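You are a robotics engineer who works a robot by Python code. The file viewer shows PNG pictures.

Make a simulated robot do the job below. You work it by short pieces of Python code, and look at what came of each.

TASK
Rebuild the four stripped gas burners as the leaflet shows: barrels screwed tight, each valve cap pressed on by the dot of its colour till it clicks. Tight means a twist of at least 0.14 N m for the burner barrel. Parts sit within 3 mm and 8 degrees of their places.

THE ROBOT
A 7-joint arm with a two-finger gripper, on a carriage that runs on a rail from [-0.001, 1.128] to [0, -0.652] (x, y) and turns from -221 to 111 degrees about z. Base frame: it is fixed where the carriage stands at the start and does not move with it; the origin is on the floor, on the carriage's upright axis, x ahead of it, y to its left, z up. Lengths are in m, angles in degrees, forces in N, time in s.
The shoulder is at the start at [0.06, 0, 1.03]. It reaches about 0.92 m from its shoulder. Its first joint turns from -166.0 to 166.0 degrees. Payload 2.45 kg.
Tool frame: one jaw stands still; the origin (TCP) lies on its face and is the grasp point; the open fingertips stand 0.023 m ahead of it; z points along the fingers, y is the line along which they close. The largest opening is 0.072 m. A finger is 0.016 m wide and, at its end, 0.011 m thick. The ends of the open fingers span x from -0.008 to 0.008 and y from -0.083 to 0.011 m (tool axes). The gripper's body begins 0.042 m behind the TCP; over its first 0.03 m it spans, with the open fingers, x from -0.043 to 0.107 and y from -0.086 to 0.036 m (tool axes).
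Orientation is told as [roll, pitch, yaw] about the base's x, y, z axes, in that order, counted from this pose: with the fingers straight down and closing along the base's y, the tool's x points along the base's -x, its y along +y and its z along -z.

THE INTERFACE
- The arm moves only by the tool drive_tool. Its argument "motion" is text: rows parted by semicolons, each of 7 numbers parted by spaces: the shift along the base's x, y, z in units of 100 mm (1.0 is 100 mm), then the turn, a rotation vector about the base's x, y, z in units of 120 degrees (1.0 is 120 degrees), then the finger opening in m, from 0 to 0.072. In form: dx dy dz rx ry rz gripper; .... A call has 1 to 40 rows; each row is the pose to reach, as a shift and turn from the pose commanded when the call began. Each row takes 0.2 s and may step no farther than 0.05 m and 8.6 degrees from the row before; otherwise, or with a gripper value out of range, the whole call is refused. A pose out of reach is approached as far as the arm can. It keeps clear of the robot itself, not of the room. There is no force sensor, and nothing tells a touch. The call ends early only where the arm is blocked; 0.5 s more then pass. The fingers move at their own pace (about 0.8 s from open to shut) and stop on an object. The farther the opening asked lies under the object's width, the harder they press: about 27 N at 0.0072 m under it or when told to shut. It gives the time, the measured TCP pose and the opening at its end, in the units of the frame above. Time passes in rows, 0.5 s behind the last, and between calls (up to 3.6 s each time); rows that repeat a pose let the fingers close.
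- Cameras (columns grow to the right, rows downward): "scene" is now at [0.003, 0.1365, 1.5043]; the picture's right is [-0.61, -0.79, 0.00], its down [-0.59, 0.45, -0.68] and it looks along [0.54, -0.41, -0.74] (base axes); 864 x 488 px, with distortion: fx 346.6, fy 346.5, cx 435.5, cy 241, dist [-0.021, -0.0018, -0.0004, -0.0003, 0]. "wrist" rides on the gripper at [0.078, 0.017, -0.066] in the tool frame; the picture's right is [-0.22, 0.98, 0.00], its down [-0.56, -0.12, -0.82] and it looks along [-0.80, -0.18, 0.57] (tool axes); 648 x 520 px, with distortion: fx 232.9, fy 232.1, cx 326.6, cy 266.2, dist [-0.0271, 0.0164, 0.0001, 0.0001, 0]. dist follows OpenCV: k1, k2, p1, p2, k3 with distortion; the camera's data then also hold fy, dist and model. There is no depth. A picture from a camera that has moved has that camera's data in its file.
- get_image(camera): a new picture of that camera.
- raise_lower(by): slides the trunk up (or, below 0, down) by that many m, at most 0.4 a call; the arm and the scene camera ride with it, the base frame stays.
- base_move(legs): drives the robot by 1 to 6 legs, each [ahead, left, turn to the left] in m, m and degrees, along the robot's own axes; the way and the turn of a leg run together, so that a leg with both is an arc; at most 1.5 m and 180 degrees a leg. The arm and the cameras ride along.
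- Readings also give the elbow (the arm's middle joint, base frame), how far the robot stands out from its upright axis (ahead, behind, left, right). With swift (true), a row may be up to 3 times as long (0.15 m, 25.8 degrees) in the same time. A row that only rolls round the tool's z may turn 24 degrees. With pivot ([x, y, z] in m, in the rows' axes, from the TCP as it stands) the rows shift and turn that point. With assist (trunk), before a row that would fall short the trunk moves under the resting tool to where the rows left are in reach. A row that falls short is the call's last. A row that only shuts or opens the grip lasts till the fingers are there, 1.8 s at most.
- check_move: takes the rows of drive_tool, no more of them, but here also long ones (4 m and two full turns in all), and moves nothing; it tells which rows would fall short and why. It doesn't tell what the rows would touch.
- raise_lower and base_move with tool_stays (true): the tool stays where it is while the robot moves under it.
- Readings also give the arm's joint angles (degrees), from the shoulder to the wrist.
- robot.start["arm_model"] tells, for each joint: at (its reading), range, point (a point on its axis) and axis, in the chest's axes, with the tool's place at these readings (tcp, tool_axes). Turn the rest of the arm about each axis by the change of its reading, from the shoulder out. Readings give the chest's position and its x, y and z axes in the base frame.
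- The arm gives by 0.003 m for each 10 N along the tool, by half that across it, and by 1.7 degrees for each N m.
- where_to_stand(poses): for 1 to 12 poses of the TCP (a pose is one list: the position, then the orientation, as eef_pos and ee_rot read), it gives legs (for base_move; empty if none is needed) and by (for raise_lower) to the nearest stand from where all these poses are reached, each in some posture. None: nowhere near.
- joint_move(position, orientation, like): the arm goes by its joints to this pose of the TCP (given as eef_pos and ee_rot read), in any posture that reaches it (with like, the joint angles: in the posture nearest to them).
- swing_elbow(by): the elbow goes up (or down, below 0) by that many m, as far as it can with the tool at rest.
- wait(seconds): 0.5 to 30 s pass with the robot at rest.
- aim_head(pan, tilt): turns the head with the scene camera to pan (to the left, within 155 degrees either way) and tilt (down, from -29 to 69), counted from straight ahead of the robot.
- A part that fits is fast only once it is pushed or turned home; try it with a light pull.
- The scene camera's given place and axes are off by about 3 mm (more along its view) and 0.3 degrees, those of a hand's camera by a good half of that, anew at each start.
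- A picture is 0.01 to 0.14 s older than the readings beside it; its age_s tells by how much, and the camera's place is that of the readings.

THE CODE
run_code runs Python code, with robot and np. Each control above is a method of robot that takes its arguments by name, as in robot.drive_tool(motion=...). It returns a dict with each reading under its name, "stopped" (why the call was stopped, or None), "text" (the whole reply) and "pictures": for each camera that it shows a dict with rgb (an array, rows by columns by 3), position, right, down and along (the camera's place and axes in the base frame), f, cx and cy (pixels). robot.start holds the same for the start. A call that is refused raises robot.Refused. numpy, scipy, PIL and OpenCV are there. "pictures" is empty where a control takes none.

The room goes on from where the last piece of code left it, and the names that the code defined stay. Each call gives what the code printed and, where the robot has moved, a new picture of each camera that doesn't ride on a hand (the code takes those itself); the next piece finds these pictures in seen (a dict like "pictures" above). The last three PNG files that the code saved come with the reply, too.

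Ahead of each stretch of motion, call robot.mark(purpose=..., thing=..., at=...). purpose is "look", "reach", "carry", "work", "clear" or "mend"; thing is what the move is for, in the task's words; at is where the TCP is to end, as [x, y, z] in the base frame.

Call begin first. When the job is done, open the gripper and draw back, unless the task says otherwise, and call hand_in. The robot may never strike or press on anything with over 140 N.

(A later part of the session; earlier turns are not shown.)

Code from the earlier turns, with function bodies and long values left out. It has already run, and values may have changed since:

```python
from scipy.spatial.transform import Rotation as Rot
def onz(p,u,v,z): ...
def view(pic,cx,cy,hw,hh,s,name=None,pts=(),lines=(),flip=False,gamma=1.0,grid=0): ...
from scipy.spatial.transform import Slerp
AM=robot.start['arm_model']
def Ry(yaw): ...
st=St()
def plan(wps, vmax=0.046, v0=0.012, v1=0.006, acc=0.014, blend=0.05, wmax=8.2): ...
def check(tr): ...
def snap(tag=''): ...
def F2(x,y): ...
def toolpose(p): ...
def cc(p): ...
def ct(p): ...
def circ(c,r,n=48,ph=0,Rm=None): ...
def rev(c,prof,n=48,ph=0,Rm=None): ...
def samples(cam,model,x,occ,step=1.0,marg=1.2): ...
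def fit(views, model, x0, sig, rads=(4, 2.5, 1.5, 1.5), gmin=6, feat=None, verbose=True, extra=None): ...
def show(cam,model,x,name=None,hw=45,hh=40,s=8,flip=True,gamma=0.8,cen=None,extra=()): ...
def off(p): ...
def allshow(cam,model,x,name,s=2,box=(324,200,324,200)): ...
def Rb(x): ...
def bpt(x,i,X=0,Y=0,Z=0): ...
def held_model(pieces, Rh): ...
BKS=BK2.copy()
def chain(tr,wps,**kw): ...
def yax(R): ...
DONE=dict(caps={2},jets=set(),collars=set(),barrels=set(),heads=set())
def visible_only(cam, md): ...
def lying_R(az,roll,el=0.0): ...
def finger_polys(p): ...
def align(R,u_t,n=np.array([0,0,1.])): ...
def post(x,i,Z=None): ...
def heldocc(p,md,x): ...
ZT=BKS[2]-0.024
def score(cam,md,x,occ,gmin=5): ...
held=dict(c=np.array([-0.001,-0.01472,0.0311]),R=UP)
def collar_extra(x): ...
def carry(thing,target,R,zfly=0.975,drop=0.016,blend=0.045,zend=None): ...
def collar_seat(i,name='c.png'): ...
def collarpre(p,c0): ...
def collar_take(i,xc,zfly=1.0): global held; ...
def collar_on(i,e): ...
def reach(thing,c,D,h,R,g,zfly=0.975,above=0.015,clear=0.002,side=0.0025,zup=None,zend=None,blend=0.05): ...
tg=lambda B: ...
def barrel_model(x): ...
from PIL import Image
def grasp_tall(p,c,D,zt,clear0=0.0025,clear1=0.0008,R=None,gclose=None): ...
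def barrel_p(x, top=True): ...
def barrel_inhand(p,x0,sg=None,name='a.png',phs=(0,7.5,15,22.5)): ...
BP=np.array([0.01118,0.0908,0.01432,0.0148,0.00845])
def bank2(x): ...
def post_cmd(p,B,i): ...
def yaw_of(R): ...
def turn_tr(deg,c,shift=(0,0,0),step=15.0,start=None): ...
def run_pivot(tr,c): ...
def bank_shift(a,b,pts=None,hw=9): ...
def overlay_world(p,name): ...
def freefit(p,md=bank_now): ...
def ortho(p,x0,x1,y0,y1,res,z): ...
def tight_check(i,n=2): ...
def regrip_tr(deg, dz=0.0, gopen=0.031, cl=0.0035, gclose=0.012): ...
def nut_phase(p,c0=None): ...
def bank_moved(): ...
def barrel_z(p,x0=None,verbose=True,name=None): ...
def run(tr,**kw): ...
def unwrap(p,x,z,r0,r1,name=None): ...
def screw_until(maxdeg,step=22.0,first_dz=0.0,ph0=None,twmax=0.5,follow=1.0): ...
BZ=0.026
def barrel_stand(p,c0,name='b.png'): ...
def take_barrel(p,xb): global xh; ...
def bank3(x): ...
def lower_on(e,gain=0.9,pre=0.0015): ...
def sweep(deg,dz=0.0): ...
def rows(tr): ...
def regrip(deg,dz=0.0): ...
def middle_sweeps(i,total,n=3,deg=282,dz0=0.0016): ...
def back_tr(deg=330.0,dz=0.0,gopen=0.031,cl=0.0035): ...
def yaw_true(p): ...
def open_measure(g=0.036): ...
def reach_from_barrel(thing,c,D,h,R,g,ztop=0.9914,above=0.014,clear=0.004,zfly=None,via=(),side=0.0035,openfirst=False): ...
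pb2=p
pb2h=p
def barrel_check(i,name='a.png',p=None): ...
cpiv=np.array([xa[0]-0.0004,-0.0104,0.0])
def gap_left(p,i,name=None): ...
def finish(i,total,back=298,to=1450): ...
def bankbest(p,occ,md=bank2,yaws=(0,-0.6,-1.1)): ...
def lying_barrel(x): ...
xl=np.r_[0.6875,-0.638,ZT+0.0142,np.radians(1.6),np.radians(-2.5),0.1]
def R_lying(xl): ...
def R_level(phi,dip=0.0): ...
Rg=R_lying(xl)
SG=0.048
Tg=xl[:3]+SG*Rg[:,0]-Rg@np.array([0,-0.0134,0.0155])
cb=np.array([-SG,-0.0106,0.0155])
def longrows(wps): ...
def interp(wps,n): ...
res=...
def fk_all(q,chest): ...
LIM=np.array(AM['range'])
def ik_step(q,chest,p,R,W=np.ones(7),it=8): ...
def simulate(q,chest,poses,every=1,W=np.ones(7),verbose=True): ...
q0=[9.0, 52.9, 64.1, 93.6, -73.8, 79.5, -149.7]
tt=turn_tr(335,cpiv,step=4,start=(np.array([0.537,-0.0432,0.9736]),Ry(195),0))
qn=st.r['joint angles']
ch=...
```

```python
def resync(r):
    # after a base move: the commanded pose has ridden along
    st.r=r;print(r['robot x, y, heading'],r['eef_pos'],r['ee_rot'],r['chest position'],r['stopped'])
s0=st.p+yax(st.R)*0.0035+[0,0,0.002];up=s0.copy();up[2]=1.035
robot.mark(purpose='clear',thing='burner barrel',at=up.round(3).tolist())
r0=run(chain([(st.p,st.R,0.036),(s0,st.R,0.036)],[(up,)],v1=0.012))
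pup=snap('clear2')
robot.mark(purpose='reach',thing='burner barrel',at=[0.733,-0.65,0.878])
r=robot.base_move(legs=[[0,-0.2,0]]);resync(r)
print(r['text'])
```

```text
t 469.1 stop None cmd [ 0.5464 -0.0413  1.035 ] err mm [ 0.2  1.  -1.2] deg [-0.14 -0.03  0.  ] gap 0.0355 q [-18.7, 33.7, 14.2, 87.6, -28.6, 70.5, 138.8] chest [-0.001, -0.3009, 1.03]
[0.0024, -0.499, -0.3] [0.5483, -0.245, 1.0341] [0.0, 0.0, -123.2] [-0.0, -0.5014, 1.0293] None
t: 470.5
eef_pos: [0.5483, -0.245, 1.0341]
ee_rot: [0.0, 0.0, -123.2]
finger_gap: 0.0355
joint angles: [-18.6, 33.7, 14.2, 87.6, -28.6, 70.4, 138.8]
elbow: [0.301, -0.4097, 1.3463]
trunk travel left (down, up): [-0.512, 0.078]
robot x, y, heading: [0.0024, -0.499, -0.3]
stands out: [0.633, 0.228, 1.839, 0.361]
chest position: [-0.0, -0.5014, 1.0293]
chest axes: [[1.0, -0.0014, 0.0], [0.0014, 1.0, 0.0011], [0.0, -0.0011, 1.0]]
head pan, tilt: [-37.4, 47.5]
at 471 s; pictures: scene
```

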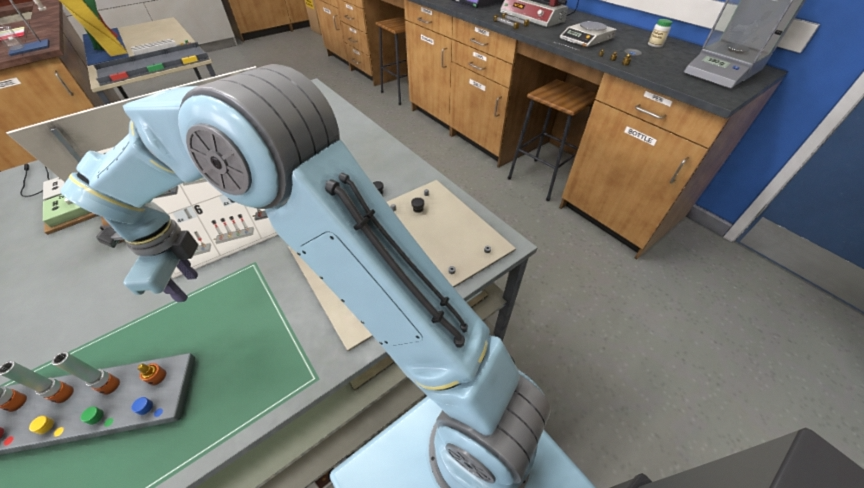

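```python
st.p=st.p+[0.0002,-0.2008,0]
SG=0.045;Rg=R_lying(xl)
Tg=xl[:3]+SG*Rg[:,0]-Rg@np.array([0,-0.0147,0.0155])
pre=Tg-Rg[:,2]*0.034
tr=plan([([0.655,-0.635,0.995],Ry(-172)),(pre+[-0.002,0,0.03],Rg,0.034),(pre,)],blend=0.05,v1=0.005,acc=0.012)
def leaflet_gap(tr):
    # least distance of the hand's outline points from the leaflet's sheet
    o=np.array([0.7367,-0.585,0.8556]);a=np.array([0.084,0.996,0]);b=np.array([0.075,-0.006,0.116]);b-=a*(a@b);b/=np.linalg.norm(b);n=np.cross(a,b)
    pts=np.array([[x,y,z] for x in(-.02,.02) for y in(-.086,.036) for z in(-.042,-.075)]+[[0.107,y,z] for y in(-0.005,0.036) for z in (-0.042,-0.09)]+[[x,y,0.023] for x in(-.008,.008) for y in(0.011,-0.047)]+[[0.05*np.cos(t),0.05*np.sin(t),-0.09] for t in np.arange(0,6.28,0.5)])
    m=[]
    for p_,R,*_ in tr:
        X=pts@R.T+p_-o;u=np.clip(X@a,0,0.42);v=np.clip(X@b,0,0.29);m.append(np.linalg.norm(X-u[:,None]*a-v[:,None]*b,axis=1).min())
    return np.round(np.array(m)*1000)
print(leaflet_gap(tr+[(Tg,Rg)]));check(tr)
r=run(tr);p=snap('b4_pre');pb4=p
c=cc(p);best=[]
for d in ([0,0],[.002,0],[-.002,0],[0,.002],[0,-.002],[.004,0],[.004,.002],[.004,-.002]):
    x=fit([(c,finger_polys(p))],lambda x:lying_barrel(x)[:2]+[dict(X=circ(x[:3]+lying_R(x[3],0,x[4])[:,2]*BP[1],BP[4],24,0,lying_R(x[3],0,x[4])))],xl+np.r_[d,0,0,0,0],[.003,.003,.001,.05,.01,.3],rads=(4,3,2,1.5),gmin=4,verbose=False);best.append((fit.med,x))
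    print(np.round(x[:3]*1000,2),np.round(np.degrees(x[3:]),2),round(fit.med,2),fit.n)
view(p,324,260,324,260,2,'a.png',flip=True,gamma=0.8);None
```

```text
[226. 212. 193. 173. 154. 135. 117. 101.  86.  68.  45.  43.  27.  23.  19.]
14 rows: every row is in reach
t 474.3 stop None cmd [ 0.735  -0.6514  0.9123] err mm [ 1.7 -1.6 -0.7] deg [-0.1  0.1  0. ] gap 0.0338 q [11.3, 64.9, -3.2, 45.0, -22.8, 86.4, 139.6] chest [-0.0, -0.5006, 1.0301]
[ 689.33 -634.18  864.71] [-1.14 -3.   30.61] 0.36 281
[ 689.89 -634.37  865.08] [-0.79 -3.86 33.75] 0.42 301
[ 684.83 -634.    864.74] [-1.17 -3.   36.27] 0.33 218
[ 689.71 -636.19  865.29] [ 1.88 -2.01 -2.45] 0.13 296
[ 686.23 -639.04  859.86] [ 2.91 -4.65 19.56] 0.38 256
[ 689.91 -634.4   865.14] [-0.77 -3.87 33.95] 0.43 302
[ 690.48 -636.26  865.61] [ 1.96 -2.37 -4.65] 0.12 318
[ 689.2  -637.78  864.46] [ 0.81 -4.39  1.48] 0.53 256
at 474 s; pictures: scene, a.png
```

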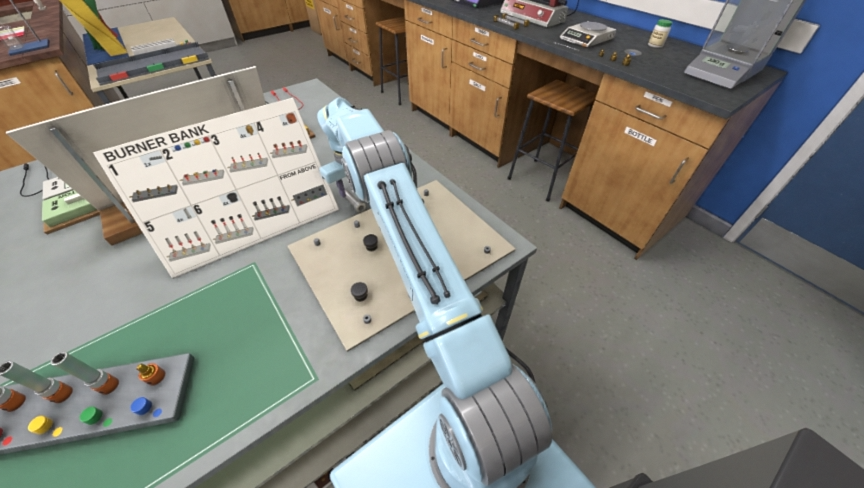

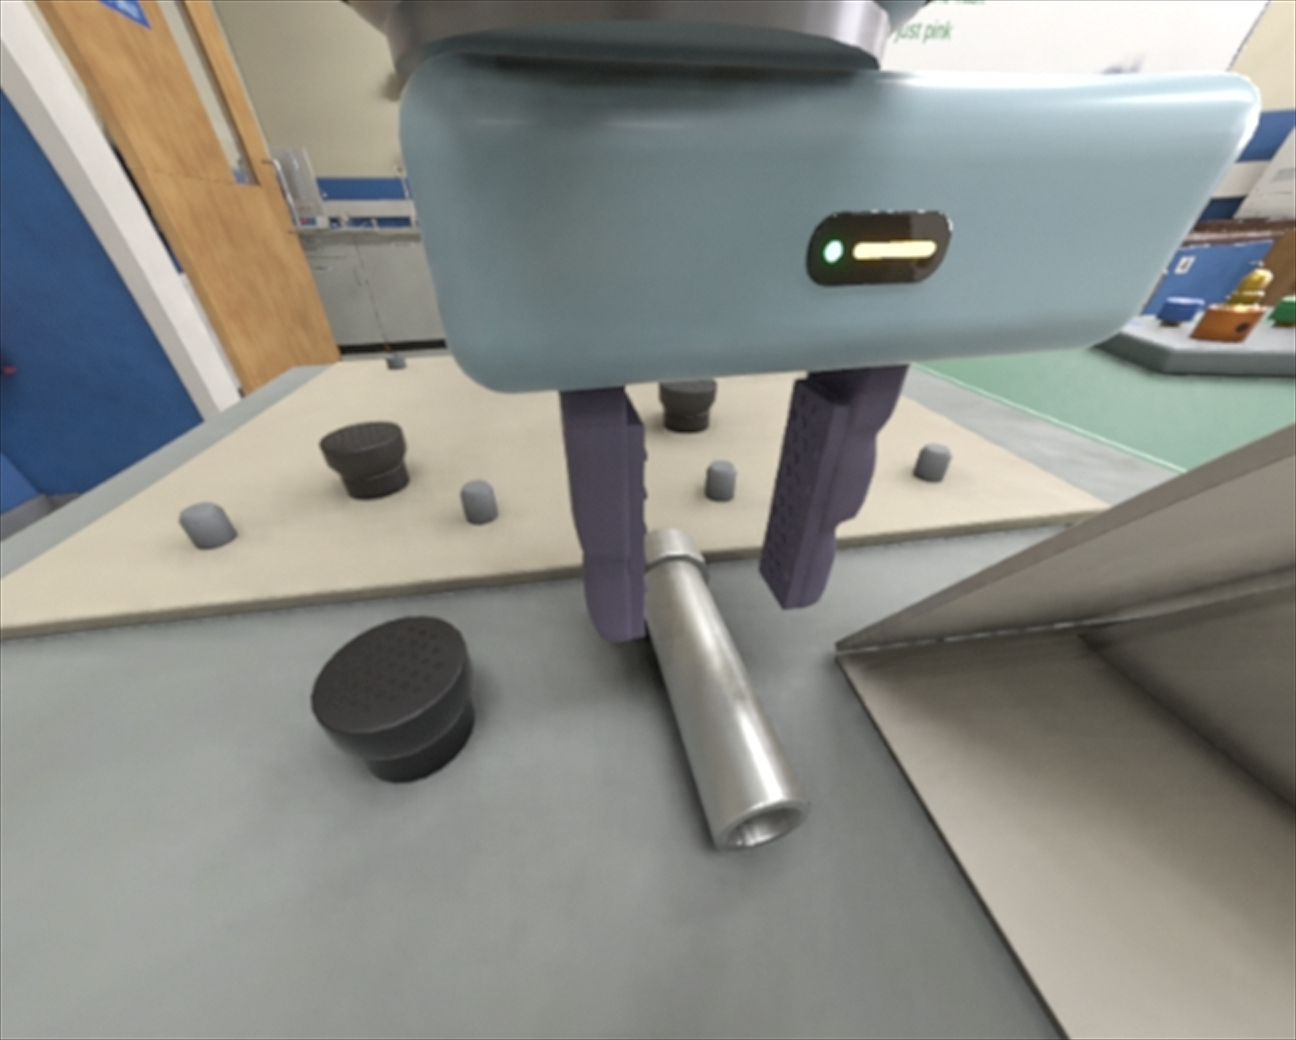

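```python
def lying_top(x):
    Rm=lying_R(x[3],0,x[4]);c0=np.array(x[:3]);top=c0+Rm[:,2]*BP[1]
    return [dict(X=rev(c0,[(BP[0],BP[3]),(BP[0],BP[1])],32,0,Rm),hid=[]),dict(X=rev(c0,[(BP[2],0),(BP[2],BP[3])],12,x[5],Rm),hid=[0]),dict(X=circ(top,BP[4],24,0,Rm))]
x=min(best,key=lambda t:t[0])[1]
xl2=fit([(c,finger_polys(p))],lying_top,x,[.003,.003,.001,.05,.01,.3],rads=(2,1.5,1.2),gmin=4)
show(c,lying_top,xl2,'a.png',hw=60,hh=90,s=6)
pt,Rt=toolpose(p);u=lying_R(xl2[3],0,xl2[4])[:,2]
print(np.degrees(xl2[3:]),'axis in tool',np.round(Rt.T@u,4),'mid in tool',np.round(Rt.T@(xl2[:3]+SG*u-pt)*1000,2),off(p))
print('leaflet corner in tool',np.round(Rt.T@(onz(c,*F2(838,648),ZT+0.004)-pt)*1000,1))
```

```text
fit [ 690.45 -636.17  865.51   33.37  -40.82  -88.82] sd [ 0.06  0.06  0.09  0.82  1.91 84.4 ] n 371 med 0.08
[ 1.9121 -2.3387 -5.0888] axis in tool [ 1.     -0.0055 -0.0046] mid in tool [ -2.46 -17.28  48.59] [ 0.0055 -0.0004 -0.0002]
leaflet corner in tool [ -1.7 -65.5  57.6]
at 474 s; pictures: a.png
```

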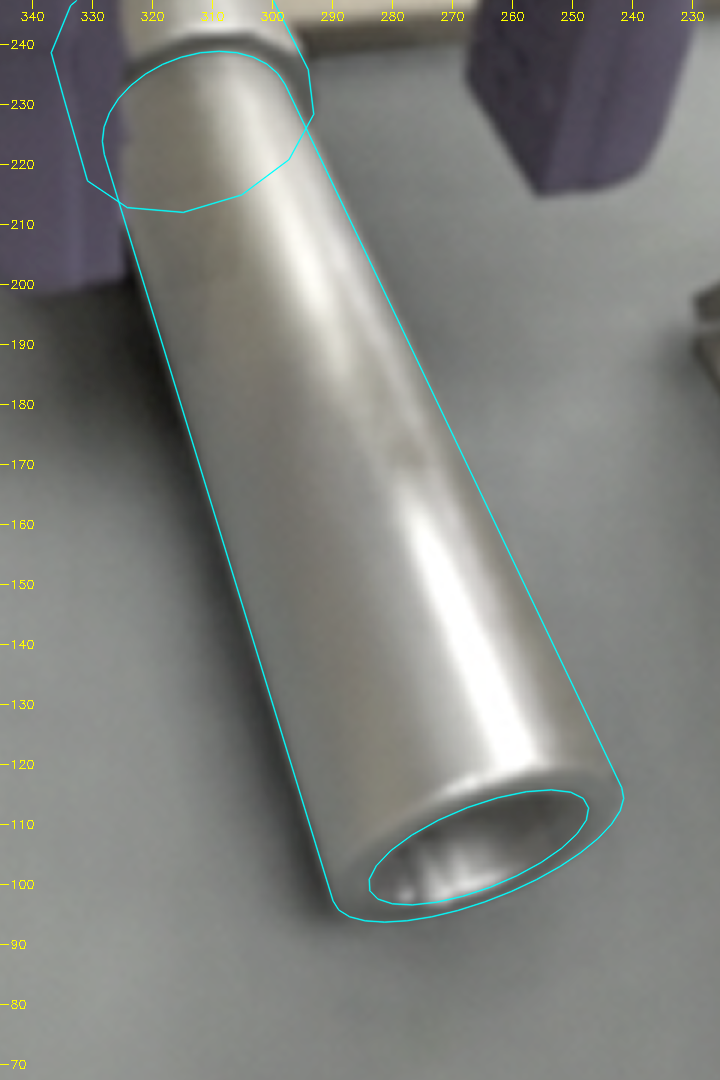

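```python
Rg2=R_lying(xl2)@(Rt.T@st.R)   # keep the commanded-to-seen offset
Rg2=Rot.from_matrix(R_lying(xl2)).as_matrix()
mid=xl2[:3]+SG*u
T=mid-Rg2@np.array([0,-0.0124,0.0155])-off(p)
m1=T+Rg2@np.array([0,0.0015,-0.022])
tr=plan([(m1,Rg2,0.030),(T+Rg2@np.array([0,0.0012,-0.008]),),(T,)],v0=0.006,v1=0.004,acc=0.004,blend=0.003)
print(leaflet_gap(tr),T)
r=run(tr+[(T,Rg2,0.012)])
p=snap('b4_held');pb4h=p
UPH=np.array([[0,0,1.],[0,1,0],[-1,0,0]])  # part's z along the tool's x
def barrel_side(x):
    r,h,rn,hn,ri,ph=x[3:9];c0=np.array(x[:3])
    return [dict(X=rev(c0,[(r,hn),(r,h)]),hid=[]),dict(X=rev(c0,[(rn,0),(rn,hn)],12,ph),hid=[0]),dict(X=circ(c0+[0,0,h],ri,24)),dict(X=circ(c0+[0,0,h],r,32))]
hs=held_model(barrel_side,UPH)
best=[]
for dx in (-0.002,0,0.002):
  for dz in (-0.0015,0,0.0015):
    x=fit([(ct(p),finger_polys(p))],hs,np.r_[-SG+dx,-0.0106,0.0155+dz,0,0,BP,0],[.002,.0003,.0015,.005,.01,0,0,0,0,0,.3],rads=(3,2,1.5,1.2),gmin=4,verbose=False);best.append((score(ct(p),hs,x,finger_polys(p),gmin=4),x,fit.sd.copy()))
best.sort(key=lambda t:t[0]);xs=best[0][1]
for b in best[:4]: print(round(b[0],2),np.round(b[1][:3]*1000,2),np.round(np.degrees(b[1][3:5]),2),np.round(np.degrees(b[2][3:5]),2))
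show(ct(p),hs,xs,'a.png',hw=75,hh=110,s=5,cen=(285,205));None
```

```text
[20. 17. 15. 14.] [ 0.7309 -0.6466  0.8794]
t 476.2 stop None cmd [ 0.7309 -0.6466  0.8794] err mm [ 0.7 -2.3  0.2] deg [-0.11  0.26 -0.31] gap 0.0205 q [11.0, 65.7, -3.0, 49.1, -20.6, 80.2, 142.3] chest [-0.0, -0.5006, 1.0301]
0.4 [-44.24 -10.45  15.95] [-0.61  0.01] [0.04 0.05]
0.4 [-44.25 -10.45  15.95] [-0.62  0.01] [0.04 0.05]
0.49 [-45.15  -9.84  14.17] [-0.04 -1.99] [0.06 0.07]
0.54 [-44.63 -10.07  15.38] [-0.56  0.79] [0.07 0.07]
at 476 s; pictures: scene, a.png
```

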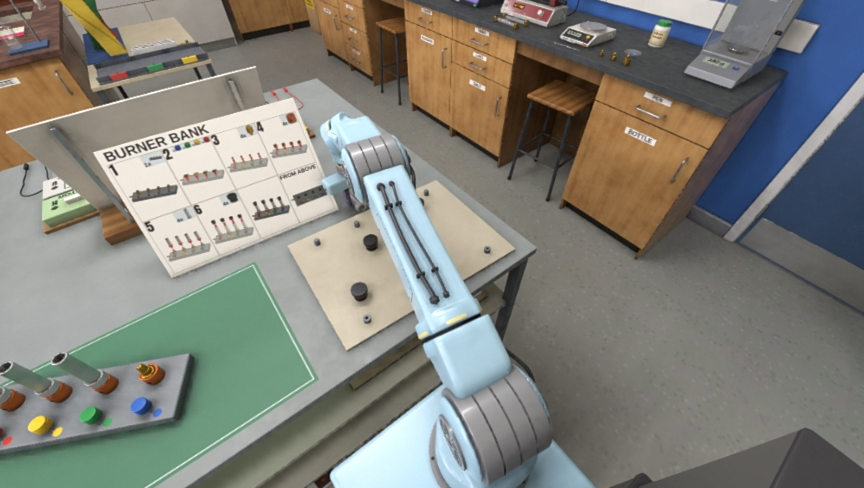

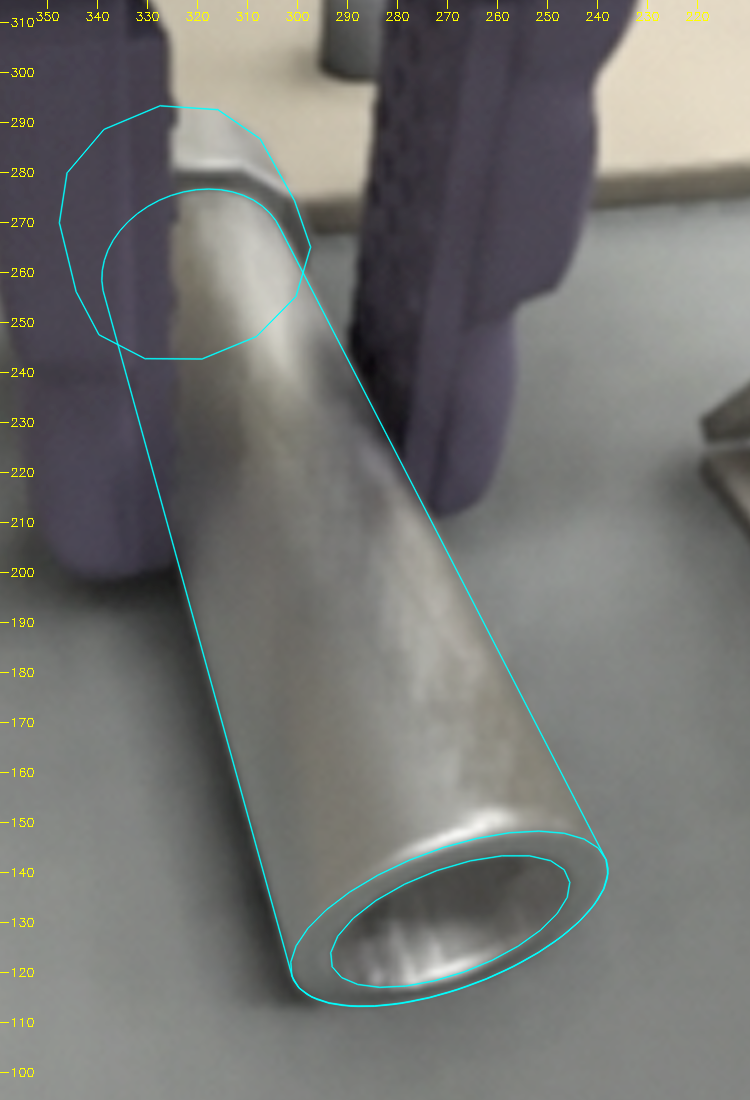

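```python
held['c']=xs[:3].copy();xh=xs.copy()
ub=UPH@Rot.from_rotvec([xs[3],xs[4],0]).as_matrix()[:,2];print(ub)
def R_up(phi): return align(R_level(phi),ub)
PHI=55;Rh=R_up(PHI)
tgt=post(BKS,3,0.055)+[-0.0003,-0.0005,0];Th=tgt-Rh@held['c']
sl=Slerp([0,1],Rot.from_matrix([st.R,Rh]))
tr=plan([(st.p+[-0.012,0,0.075],),([0.655,-0.60,1.005],sl(0.12).as_matrix()),(Th+[0.004,-0.012,0.028],Rh),(Th,)],blend=0.045,v1=0.004,acc=0.011,v0=0.008,wmax=7.5)
print(len(tr),leaflet_gap(tr));check(tr)
ch=np.array([0,-0.5006,1.03])
qs=simulate(st.r['joint angles'],ch,tr,every=2)
print('max joint step',np.abs(np.diff(qs,axis=0)).max(0).round(1))
print('barrel bottom z',np.round([(a+R@held['c'])[2] for a,R,g in tr],3))
print('then turning to 35');simulate(qs[-1],ch,[(post(BKS,3,0.032)-R_up(f)@held['c'],R_up(f)) for f in np.linspace(55,30,6)]);None
```

```text
[ 0.9999  0.0107 -0.0001]
20 [ 17.  28.  41.  49.  88. 109. 131. 154. 172. 184. 198. 211. 224. 236. 249. 263. 274. 280. 279. 277.]
20 rows: every row is in reach
0 [ 0.729 -0.647  0.892] [ 11.  64.  -3.  51. -21.  80. 142.] elbow [ 0.43 -0.58  1.17] wrist [ 0.736 -0.646  1.074] 0.0000
2 [ 0.715 -0.642  0.948] [ 11.  57.  -3.  55. -22.  83. 141.] elbow [ 0.42 -0.57  1.22] wrist [ 0.722 -0.642  1.129] 0.0000
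4 [ 0.66  -0.597  0.998] [ 13.  40.   3.  81. -11.  61. 143.] elbow [ 0.35 -0.56  1.31] wrist [ 0.638 -0.614  1.178] 0.0000
6 [ 0.631 -0.527  1.005] [ 17.  33.  14.  98.   4.  39. 140.] elbow [ 0.3  -0.56  1.35] wrist [ 0.575 -0.567  1.172] 0.0000
8 [ 0.607 -0.452  1.004] [ 26.  31.  32. 111.  21.  17. 132.] elbow [ 0.28 -0.59  1.36] wrist [ 0.524 -0.517  1.151] 0.0000
10 [ 0.583 -0.377  1.004] [ 38.  40.  58. 121.  30.  -9. 127.] elbow [ 0.3  -0.65  1.33] wrist [ 0.48  -0.467  1.123] 0.0000
12 [ 0.559 -0.302  1.003] [ 37.  53.  71. 127.  26. -33. 131.] elbow [ 0.35 -0.67  1.26] wrist [ 0.445 -0.414  1.088] 0.0000
14 [ 0.535 -0.227  1.003] [ 29.  65.  74. 130.  18. -51. 134.] elbow [ 0.4  -0.65  1.19] wrist [ 0.419 -0.359  1.05 ] 0.0000
16 [ 0.513 -0.158  1.001] [ 21.  74.  74. 128.   7. -61. 133.] elbow [ 0.44 -0.61  1.13] wrist [ 0.405 -0.304  1.012] 0.0000
18 [ 0.503 -0.127  0.982] [ 16.  79.  73. 125.   2. -65. 132.] elbow [ 0.46 -0.58  1.09] wrist [ 0.399 -0.276  0.982] 0.0000
19 [ 0.502 -0.123  0.974] [ 15.  80.  72. 125.   1. -66. 132.] elbow [ 0.46 -0.57  1.09] wrist [ 0.397 -0.272  0.974] 0.0000
max joint step [ 7.   9.1 13.6 13.5  8.6 13.2  4.7]
barrel bottom z [0.878 0.902 0.934 0.961 0.977 0.98  0.976 0.972 0.969 0.965 0.963 0.961 0.959 0.958 0.957 0.957 0.956 0.952 0.938 0.93 ]
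then turning to 35
0 [ 0.502 -0.123  0.951] [ 15.  83.  70. 124.  -1. -66. 132.] elbow [ 0.46 -0.57  1.07] wrist [ 0.398 -0.272  0.951] 0.0000
1 [ 0.5   -0.123  0.951] [ 14.  84.  71. 125.   5. -75. 131.] elbow [ 0.46 -0.56  1.06] wrist [ 0.383 -0.262  0.951] 0.0000
2 [ 0.499 -0.122  0.951] [ 12.  86.  73. 126.  11. -83. 130.] elbow [ 0.46 -0.55  1.05] wrist [ 0.37  -0.251  0.951] 0.0000
3 [ 0.497 -0.122  0.951] [ 10.  89.  75. 126.  16. -92. 130.] elbow [ 0.47 -0.54  1.03] wrist [ 0.358 -0.239  0.951] 0.0000
4 [ 0.495 -0.121  0.951] [   8.   91.   77.  126.   21. -101.  130.] elbow [ 0.47 -0.52  1.01] wrist [ 0.347 -0.225  0.951] 0.0000
5 [ 0.494 -0.121  0.951] [   6.   94.   79.  126.   26. -110.  131.] elbow [ 0.47 -0.51  0.99] wrist [ 0.337 -0.211  0.951] 0.0000
at 476 s; pictures: scene
```

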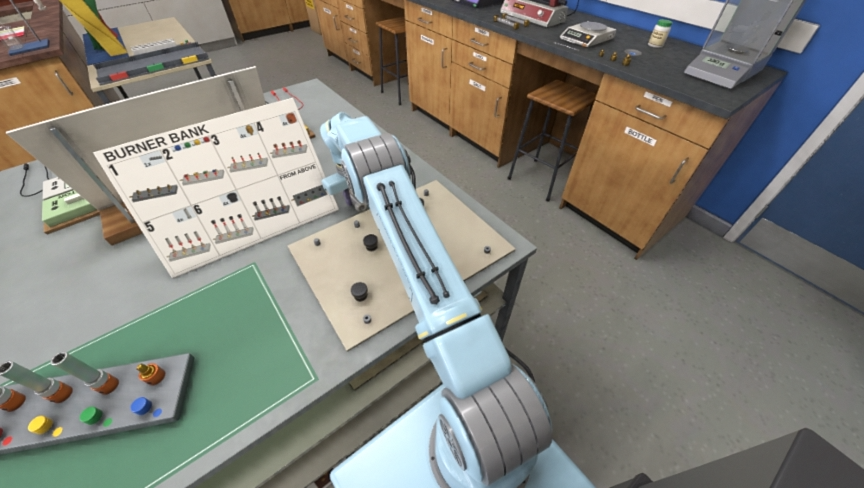

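```python
def carry_side(PHI):
    Rh=R_up(PHI);Th=tgt-Rh@held['c'];sl=Slerp([0,1],Rot.from_matrix([st.R,Rh]))
    return plan([(st.p+[-0.012,0,0.075],),([0.655,-0.60,1.005],sl(0.12).as_matrix()),(Th+[0.004,-0.012,0.028],Rh),(Th,)],blend=0.045,v1=0.004,acc=0.011,v0=0.008,wmax=7.0,vmax=0.04),Rh,Th
for PHI in (36,40,44,48):
    tr,Rh,Th=carry_side(PHI)
    fine=interp([(st.p,st.R)]+[(a,R) for a,R,g in tr]+[(Th-[0,0,0.024],Rh)],[3]*(len(tr)+1))
    qs=simulate(st.r['joint angles'],ch,fine,verbose=False);P=fk_all(qs[-1],ch)[1]
    print(PHI,len(tr),np.round(qs[-1]),'elbow',np.round(P[3],2),'wrist',np.round(P[5],3),'max j7 %.0f'%np.max(qs,0)[6],'step',(np.abs(np.diff(qs,axis=0)).max(0)*3).round(0))
    # afterwards: rise, pitch to upright round the barrel, unwind
    A=post(BKS,3,0.032);Rv=Ry(PHI-180);w=[(Th-[0,0,0.024],Rh),(Th+[0,0,0.004],Rh),(A+[0,0,0.072]-Rv@np.array([0,-0.02,0]),Rv)]
    q2=simulate(qs[-1],ch,interp(w,[3,30]),verbose=False);print('    upright',np.round(q2[-1]),'step',(np.abs(np.diff(q2,axis=0)).max(0)*3).round(0),'max j7 %.0f'%np.max(q2,0)[6])
```

```text
36 20 [  -6.   63.   48.  126.   31. -105.  171.] elbow [ 0.43 -0.43  1.19] wrist [ 0.349 -0.229  0.95 ] max j7 171 step [ 5.  9. 11. 14.  7. 14.  5.]
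    upright [-14.  50.  46.  81. 164. -77.  52.] step [ 9.  5. 12.  8. 43. 15. 43.] max j7 171
40 20 [ -1.  66.  53. 126.  23. -99. 163.] elbow [ 0.44 -0.46  1.17] wrist [ 0.358 -0.239  0.95 ] max j7 163 step [ 6.  9. 12. 14.  8. 14.  5.]
    upright [-13.  52.  50.  81. 162. -79.  50.] step [15.  9. 20.  8. 60. 21. 59.] max j7 163
44 21 [  4.  70.  57. 126.  15. -92. 156.] elbow [ 0.45 -0.49  1.15] wrist [ 0.367 -0.249  0.95 ] max j7 156 step [ 6.  8. 12. 13.  7. 13.  4.]
    upright [-13.  52.  50.  80. 162. -79.  46.] step [30. 11. 45.  8. 64. 32. 60.] max j7 156
48 21 [  8.  74.  61. 126.   8. -83. 149.] elbow [ 0.46 -0.52  1.13] wrist [ 0.378 -0.258  0.95 ] max j7 150 step [ 6.  8. 13. 13.  8. 13.  3.]
    upright [-62.  49. -40.  80.  12.  75. 128.] step [64.  8. 86.  8. 34. 49. 30.] max j7 148
at 476 s; pictures: none, as the robot has not moved
```

```python
PHI=44
tgt=post(BKS,3,0.057)+[-0.0003,-0.0005,0]
tr,Rh,Th=carry_side(PHI);check(tr)
robot.mark(purpose='carry',thing='burner barrel',at=(Th-[0,0,0.024]).round(3).tolist())
r=run(tr);print(r['elbow'])
p=snap('b4_over');pb4o=p
allshow(cc(p),visible_only(cc(p),bank2),BKS,'a.png',s=2,box=(324,260,324,260));None
```

```text
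21 rows: every row is in reach
t 480.7 stop None cmd [ 0.4979 -0.1228  0.976 ] err mm [ 0.9 -2.3 -1.3] deg [-0.13  0.26 -0.2 ] gap 0.0205 q [7.1, 70.3, 63.4, 127.2, 16.6, -88.2, 149.4] chest [0.0009, -0.4999, 1.0291]
[0.4512, -0.5157, 1.1511]
at 481 s; pictures: scene, a.png
```

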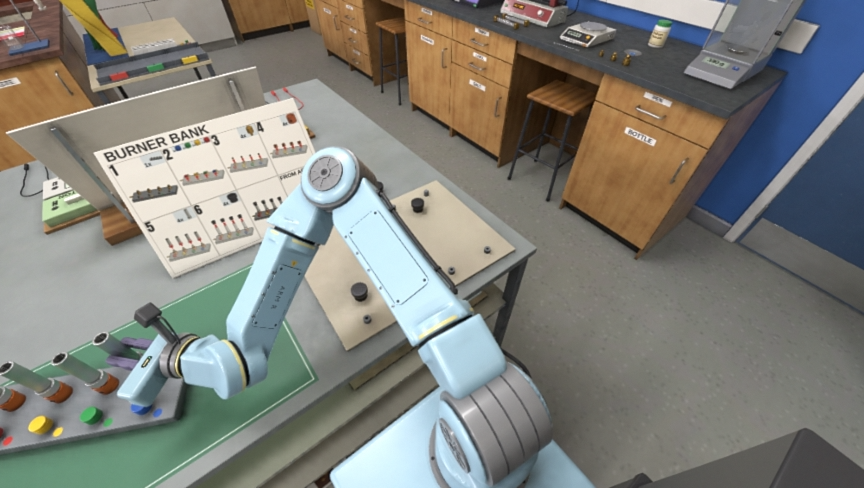

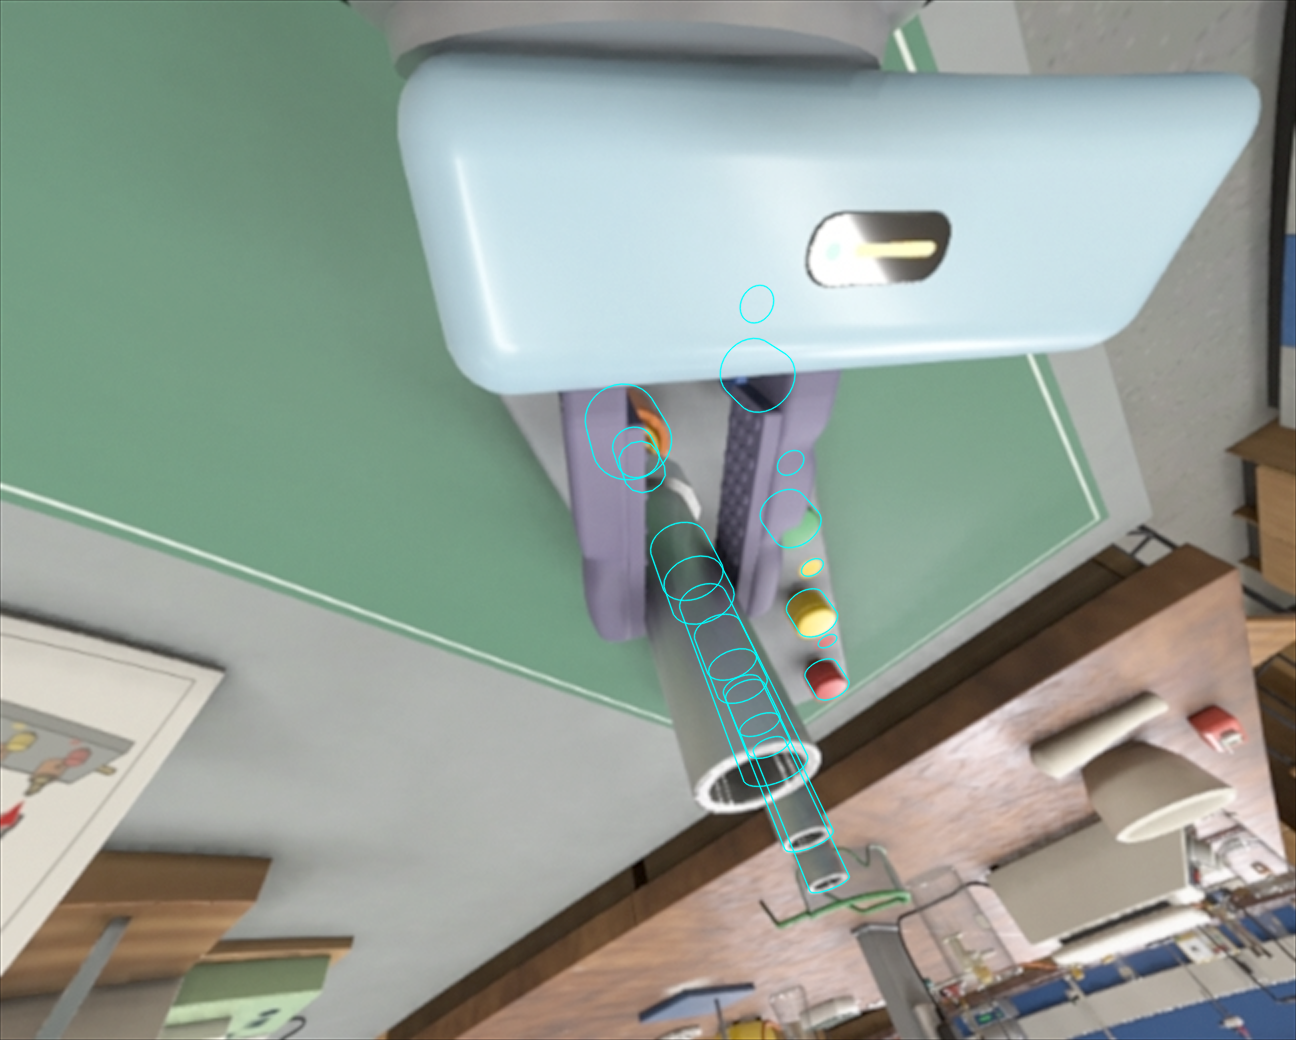

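```python
def side_check(name='a.png',p=None,sgz=0.001):
    global xh
    p=p or snap('b4');c=cc(p)
    x=fit([(ct(p),finger_polys(p))],hs,xh,[.0007,.0003,.0007,.005,.01,0,0,0,0,0,.3],rads=(2.5,1.5,1.2),gmin=4,verbose=False);print('in hand',np.round(x[:3]*1000,2),np.round(np.degrees(x[3:5]),2),'med %.2f'%fit.med);side_check.x=x
    occ=finger_polys(p)+heldocc(p,hs,x)[:2]
    def md(y):
        out=bank2(y)
        for i in DONE['barrels']: out.append(dict(X=circ(bpt(y,i,Z=BZ+BP[1]),BP[4],24,Rm=Rb(y)),hid=[],k=('bore',i)))
        return out
    sg=np.zeros(21);sg[:4]=[.003,.003,sgz,.004];sg[19:]=0.002;best=[]
    for d in ([0,0],[.002,0],[-.002,0],[0,.002],[0,-.002],[.002,.002],[-.002,-.002],[.002,-.002],[-.002,.002]):
        x0=BKS.copy();x0[:2]+=d;m=visible_only(c,md)
        B=fit([(c,occ)],m,x0,sg,rads=(3,2,1.5,1.2),verbose=False);best.append((score(c,m,B,occ),B,fit.med,fit.n))
    best.sort(key=lambda t:t[0]);pt,Rt=toolpose(p)
    for sc_,B,med,n in best[:3]: print('bank',np.round(B[:3]*1000,2),'yaw %.2f'%np.degrees(B[3]),np.round(np.degrees(B[19:]),2),'score %.2f med %.2f n %d'%(sc_,med,n),'barrel - spigot top',np.round((pt+Rt@x[:3]-post(B,3,0.0357))*1000,2))
    B=best[0][1];u=Rb(B).T@Rt@UPH@Rot.from_rotvec([x[3],x[4],0]).as_matrix()[:,2];print('lean deg',np.round(np.degrees(u[:2]),2))
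    ex=[(np.vstack([q,q[:1]]),(255,0,0)) for q in samples(c,visible_only(c,md),B,[])[1]]
    A=show(ct(p),hs,x,None,hw=30,hh=40,s=10,cen=(318,292),extra=ex);A2=view(p,318,292,30,40,10,flip=True,gamma=0.8)
    Image.fromarray(np.hstack([A,A2])).save(name)
    show(ct(p),hs,x,'b.png',hw=55,hh=105,s=5,cen=(265,170),extra=ex)
    return p,B,pt+Rt@x[:3]-post(B,3,0.0357)
p,B,e=side_check(p=p)
view(seen['scene'],80,365,85,50,8,'c.png');print(off(p))
```

```text
in hand [-44.23 -10.31  16.67] [-0.41  0.46] med 0.28
bank [555.05   4.48 874.76] yaw -25.16 [-0.06 -0.02] score 0.41 med 0.24 n 360 barrel - spigot top [ 0.99 -1.86 21.89]
bank [555.07   4.49 874.76] yaw -25.16 [-0.06 -0.03] score 0.41 med 0.23 n 359 barrel - spigot top [ 0.97 -1.88 21.89]
bank [555.07   4.52 874.74] yaw -25.15 [-0.06 -0.02] score 0.42 med 0.24 n 359 barrel - spigot top [ 0.97 -1.91 21.91]
lean deg [-0.18 -0.19]
[ 0.0021 -0.0017  0.0009]
at 481 s; pictures: a.png, b.png, c.png
```

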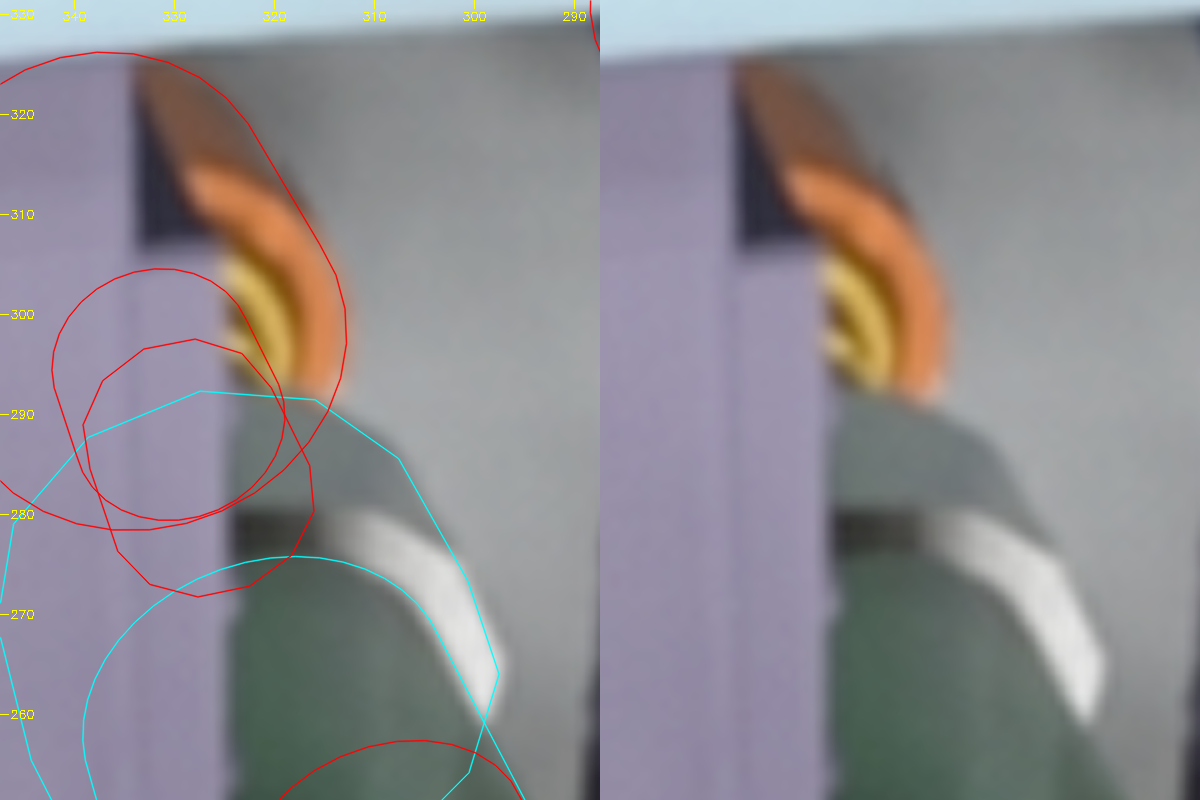

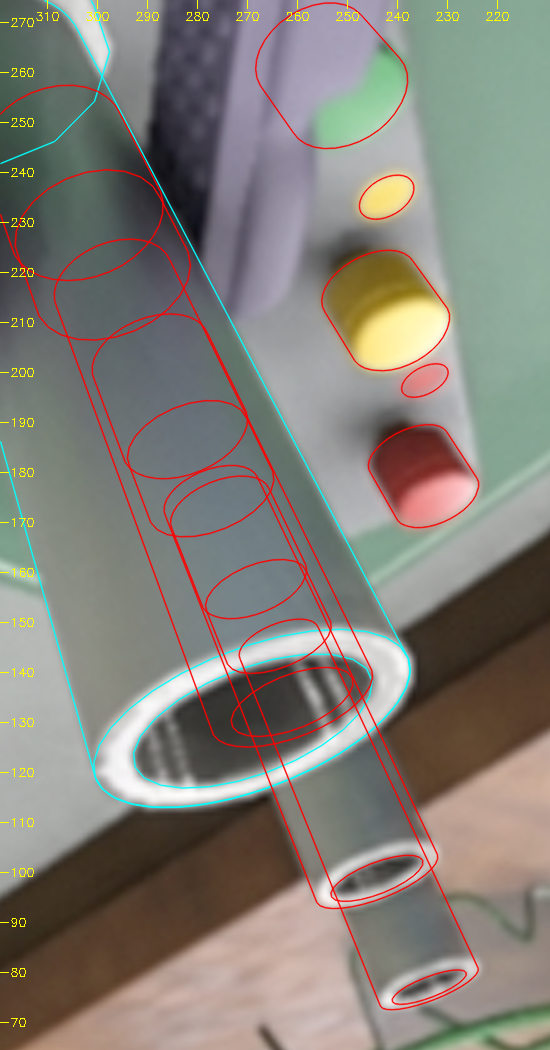

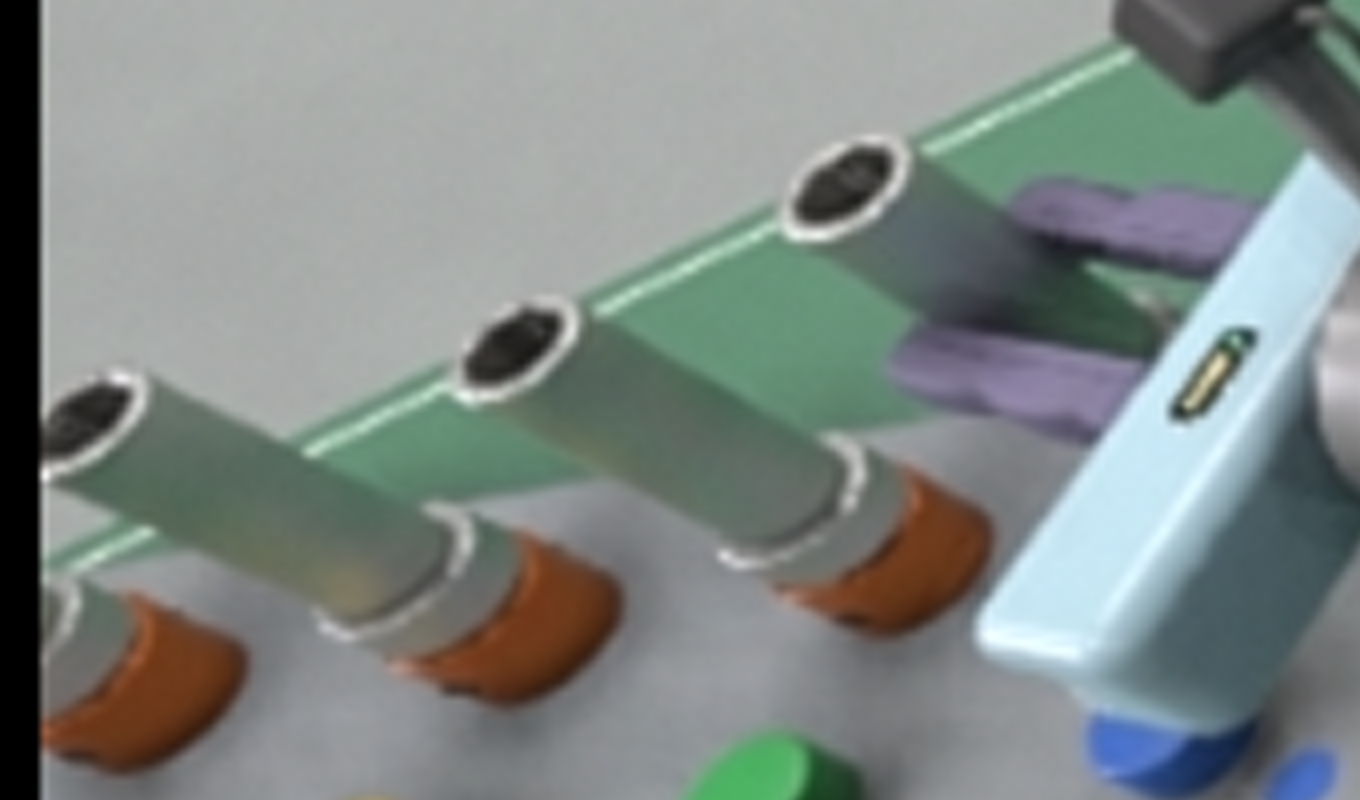

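```python
xh=side_check.x.copy();held['c']=xh[:3].copy()
c_=st.p+[-0.75*e[0],-0.75*e[1],0]
r=run([(c_+[0,0,-d],st.R,st.g) for d in (0.002,0.006,0.010,0.0135,0.016,e[2]-0.004)])
p,B,e=side_check()
```

```text
t 482.2 stop None cmd [ 0.4972 -0.1214  0.9581] err mm [ 1.7 -2.6 -0.6] deg [-0.24  0.28 -0.2 ] gap 0.0205 q [6.5, 72.7, 62.1, 126.7, 15.0, -89.3, 149.3] chest [0.0008, -0.5, 1.0291]
in hand [-44.29 -10.37  16.71] [-0.43  0.42] med 0.31
bank [555.21   4.78 875.36] yaw -25.13 [-0.11 -0.09] score 0.40 med 0.23 n 520 barrel - spigot top [-0.07 -1.06  3.6 ]
bank [555.21   4.78 875.35] yaw -25.13 [-0.11 -0.08] score 0.40 med 0.24 n 521 barrel - spigot top [-0.06 -1.08  3.59]
bank [555.2    4.77 875.36] yaw -25.14 [-0.11 -0.1 ] score 0.40 med 0.25 n 520 barrel - spigot top [-0.04 -1.06  3.59]
lean deg [-0.06 -0.1 ]
at 482 s; pictures: scene, a.png, b.png
```

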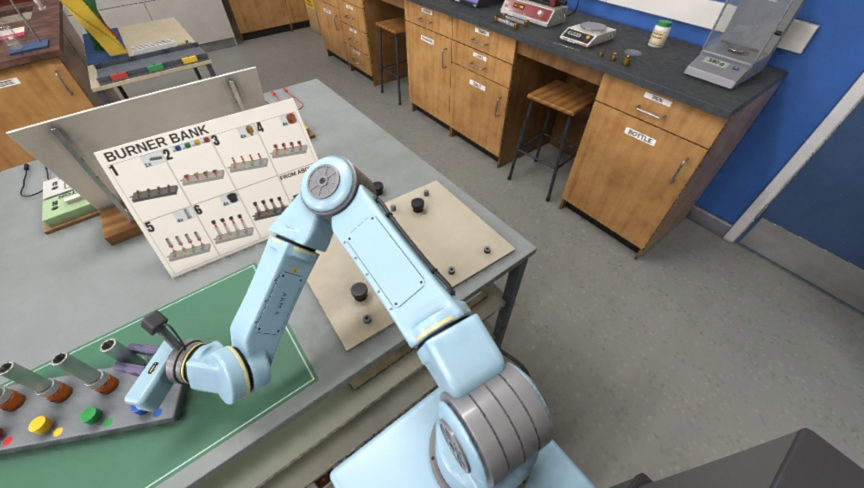

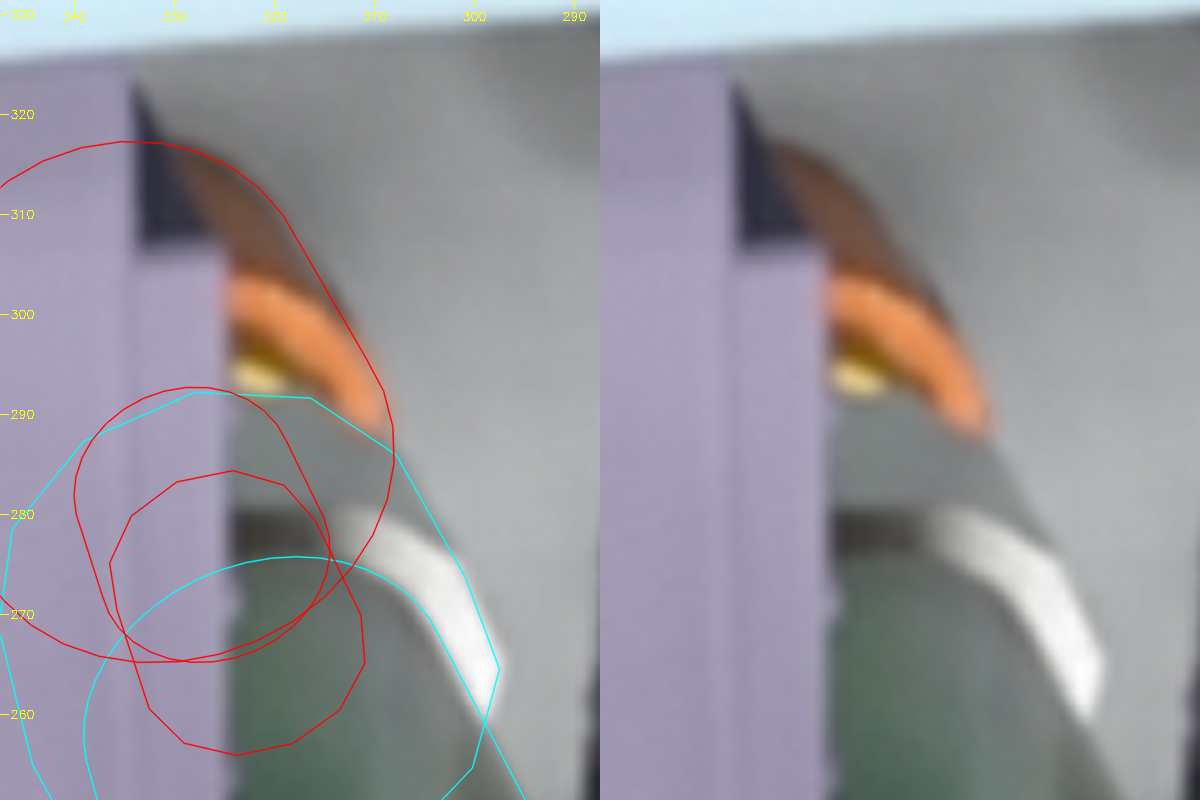

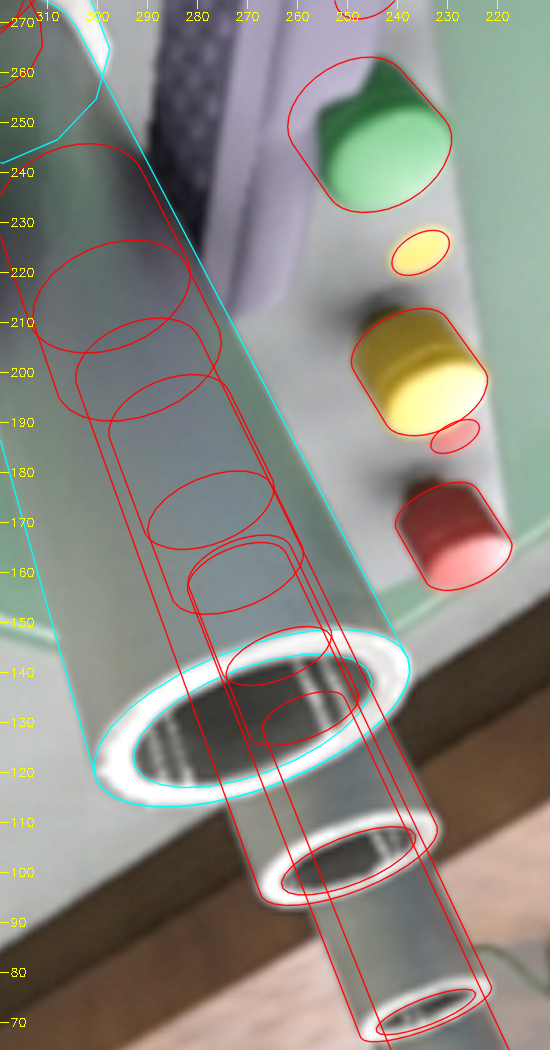

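```python
c_=st.p+[0,0.00095,0]
r=run([(c_+[0,0,-d],st.R,st.g) for d in (0.0008,0.0025,0.0045,0.0065,0.0084)])
p,B,e=side_check()
```

```text
t 483.5 stop None cmd [ 0.4972 -0.1204  0.9497] err mm [ 2.1 -2.6  1.6] deg [-0.03  0.28 -0.1 ] gap 0.0205 q [6.1, 73.5, 61.4, 126.2, 14.3, -89.8, 149.8] chest [0.0006, -0.5001, 1.0292]
in hand [-44.44 -10.4   16.37] [-0.43  0.46] med 0.28
bank [555.75   6.65 875.45] yaw -25.16 [0.21 0.1 ] score 0.45 med 0.26 n 507 barrel - spigot top [-0.66 -1.25 -1.87]
bank [555.54   6.66 875.45] yaw -25.39 [0.18 0.07] score 0.45 med 0.25 n 501 barrel - spigot top [-0.01 -1.49 -1.92]
bank [555.74   6.64 875.45] yaw -25.18 [0.21 0.1 ] score 0.45 med 0.26 n 506 barrel - spigot top [-0.63 -1.25 -1.88]
lean deg [-0.26 -0.15]
at 484 s; pictures: scene, a.png, b.png
```

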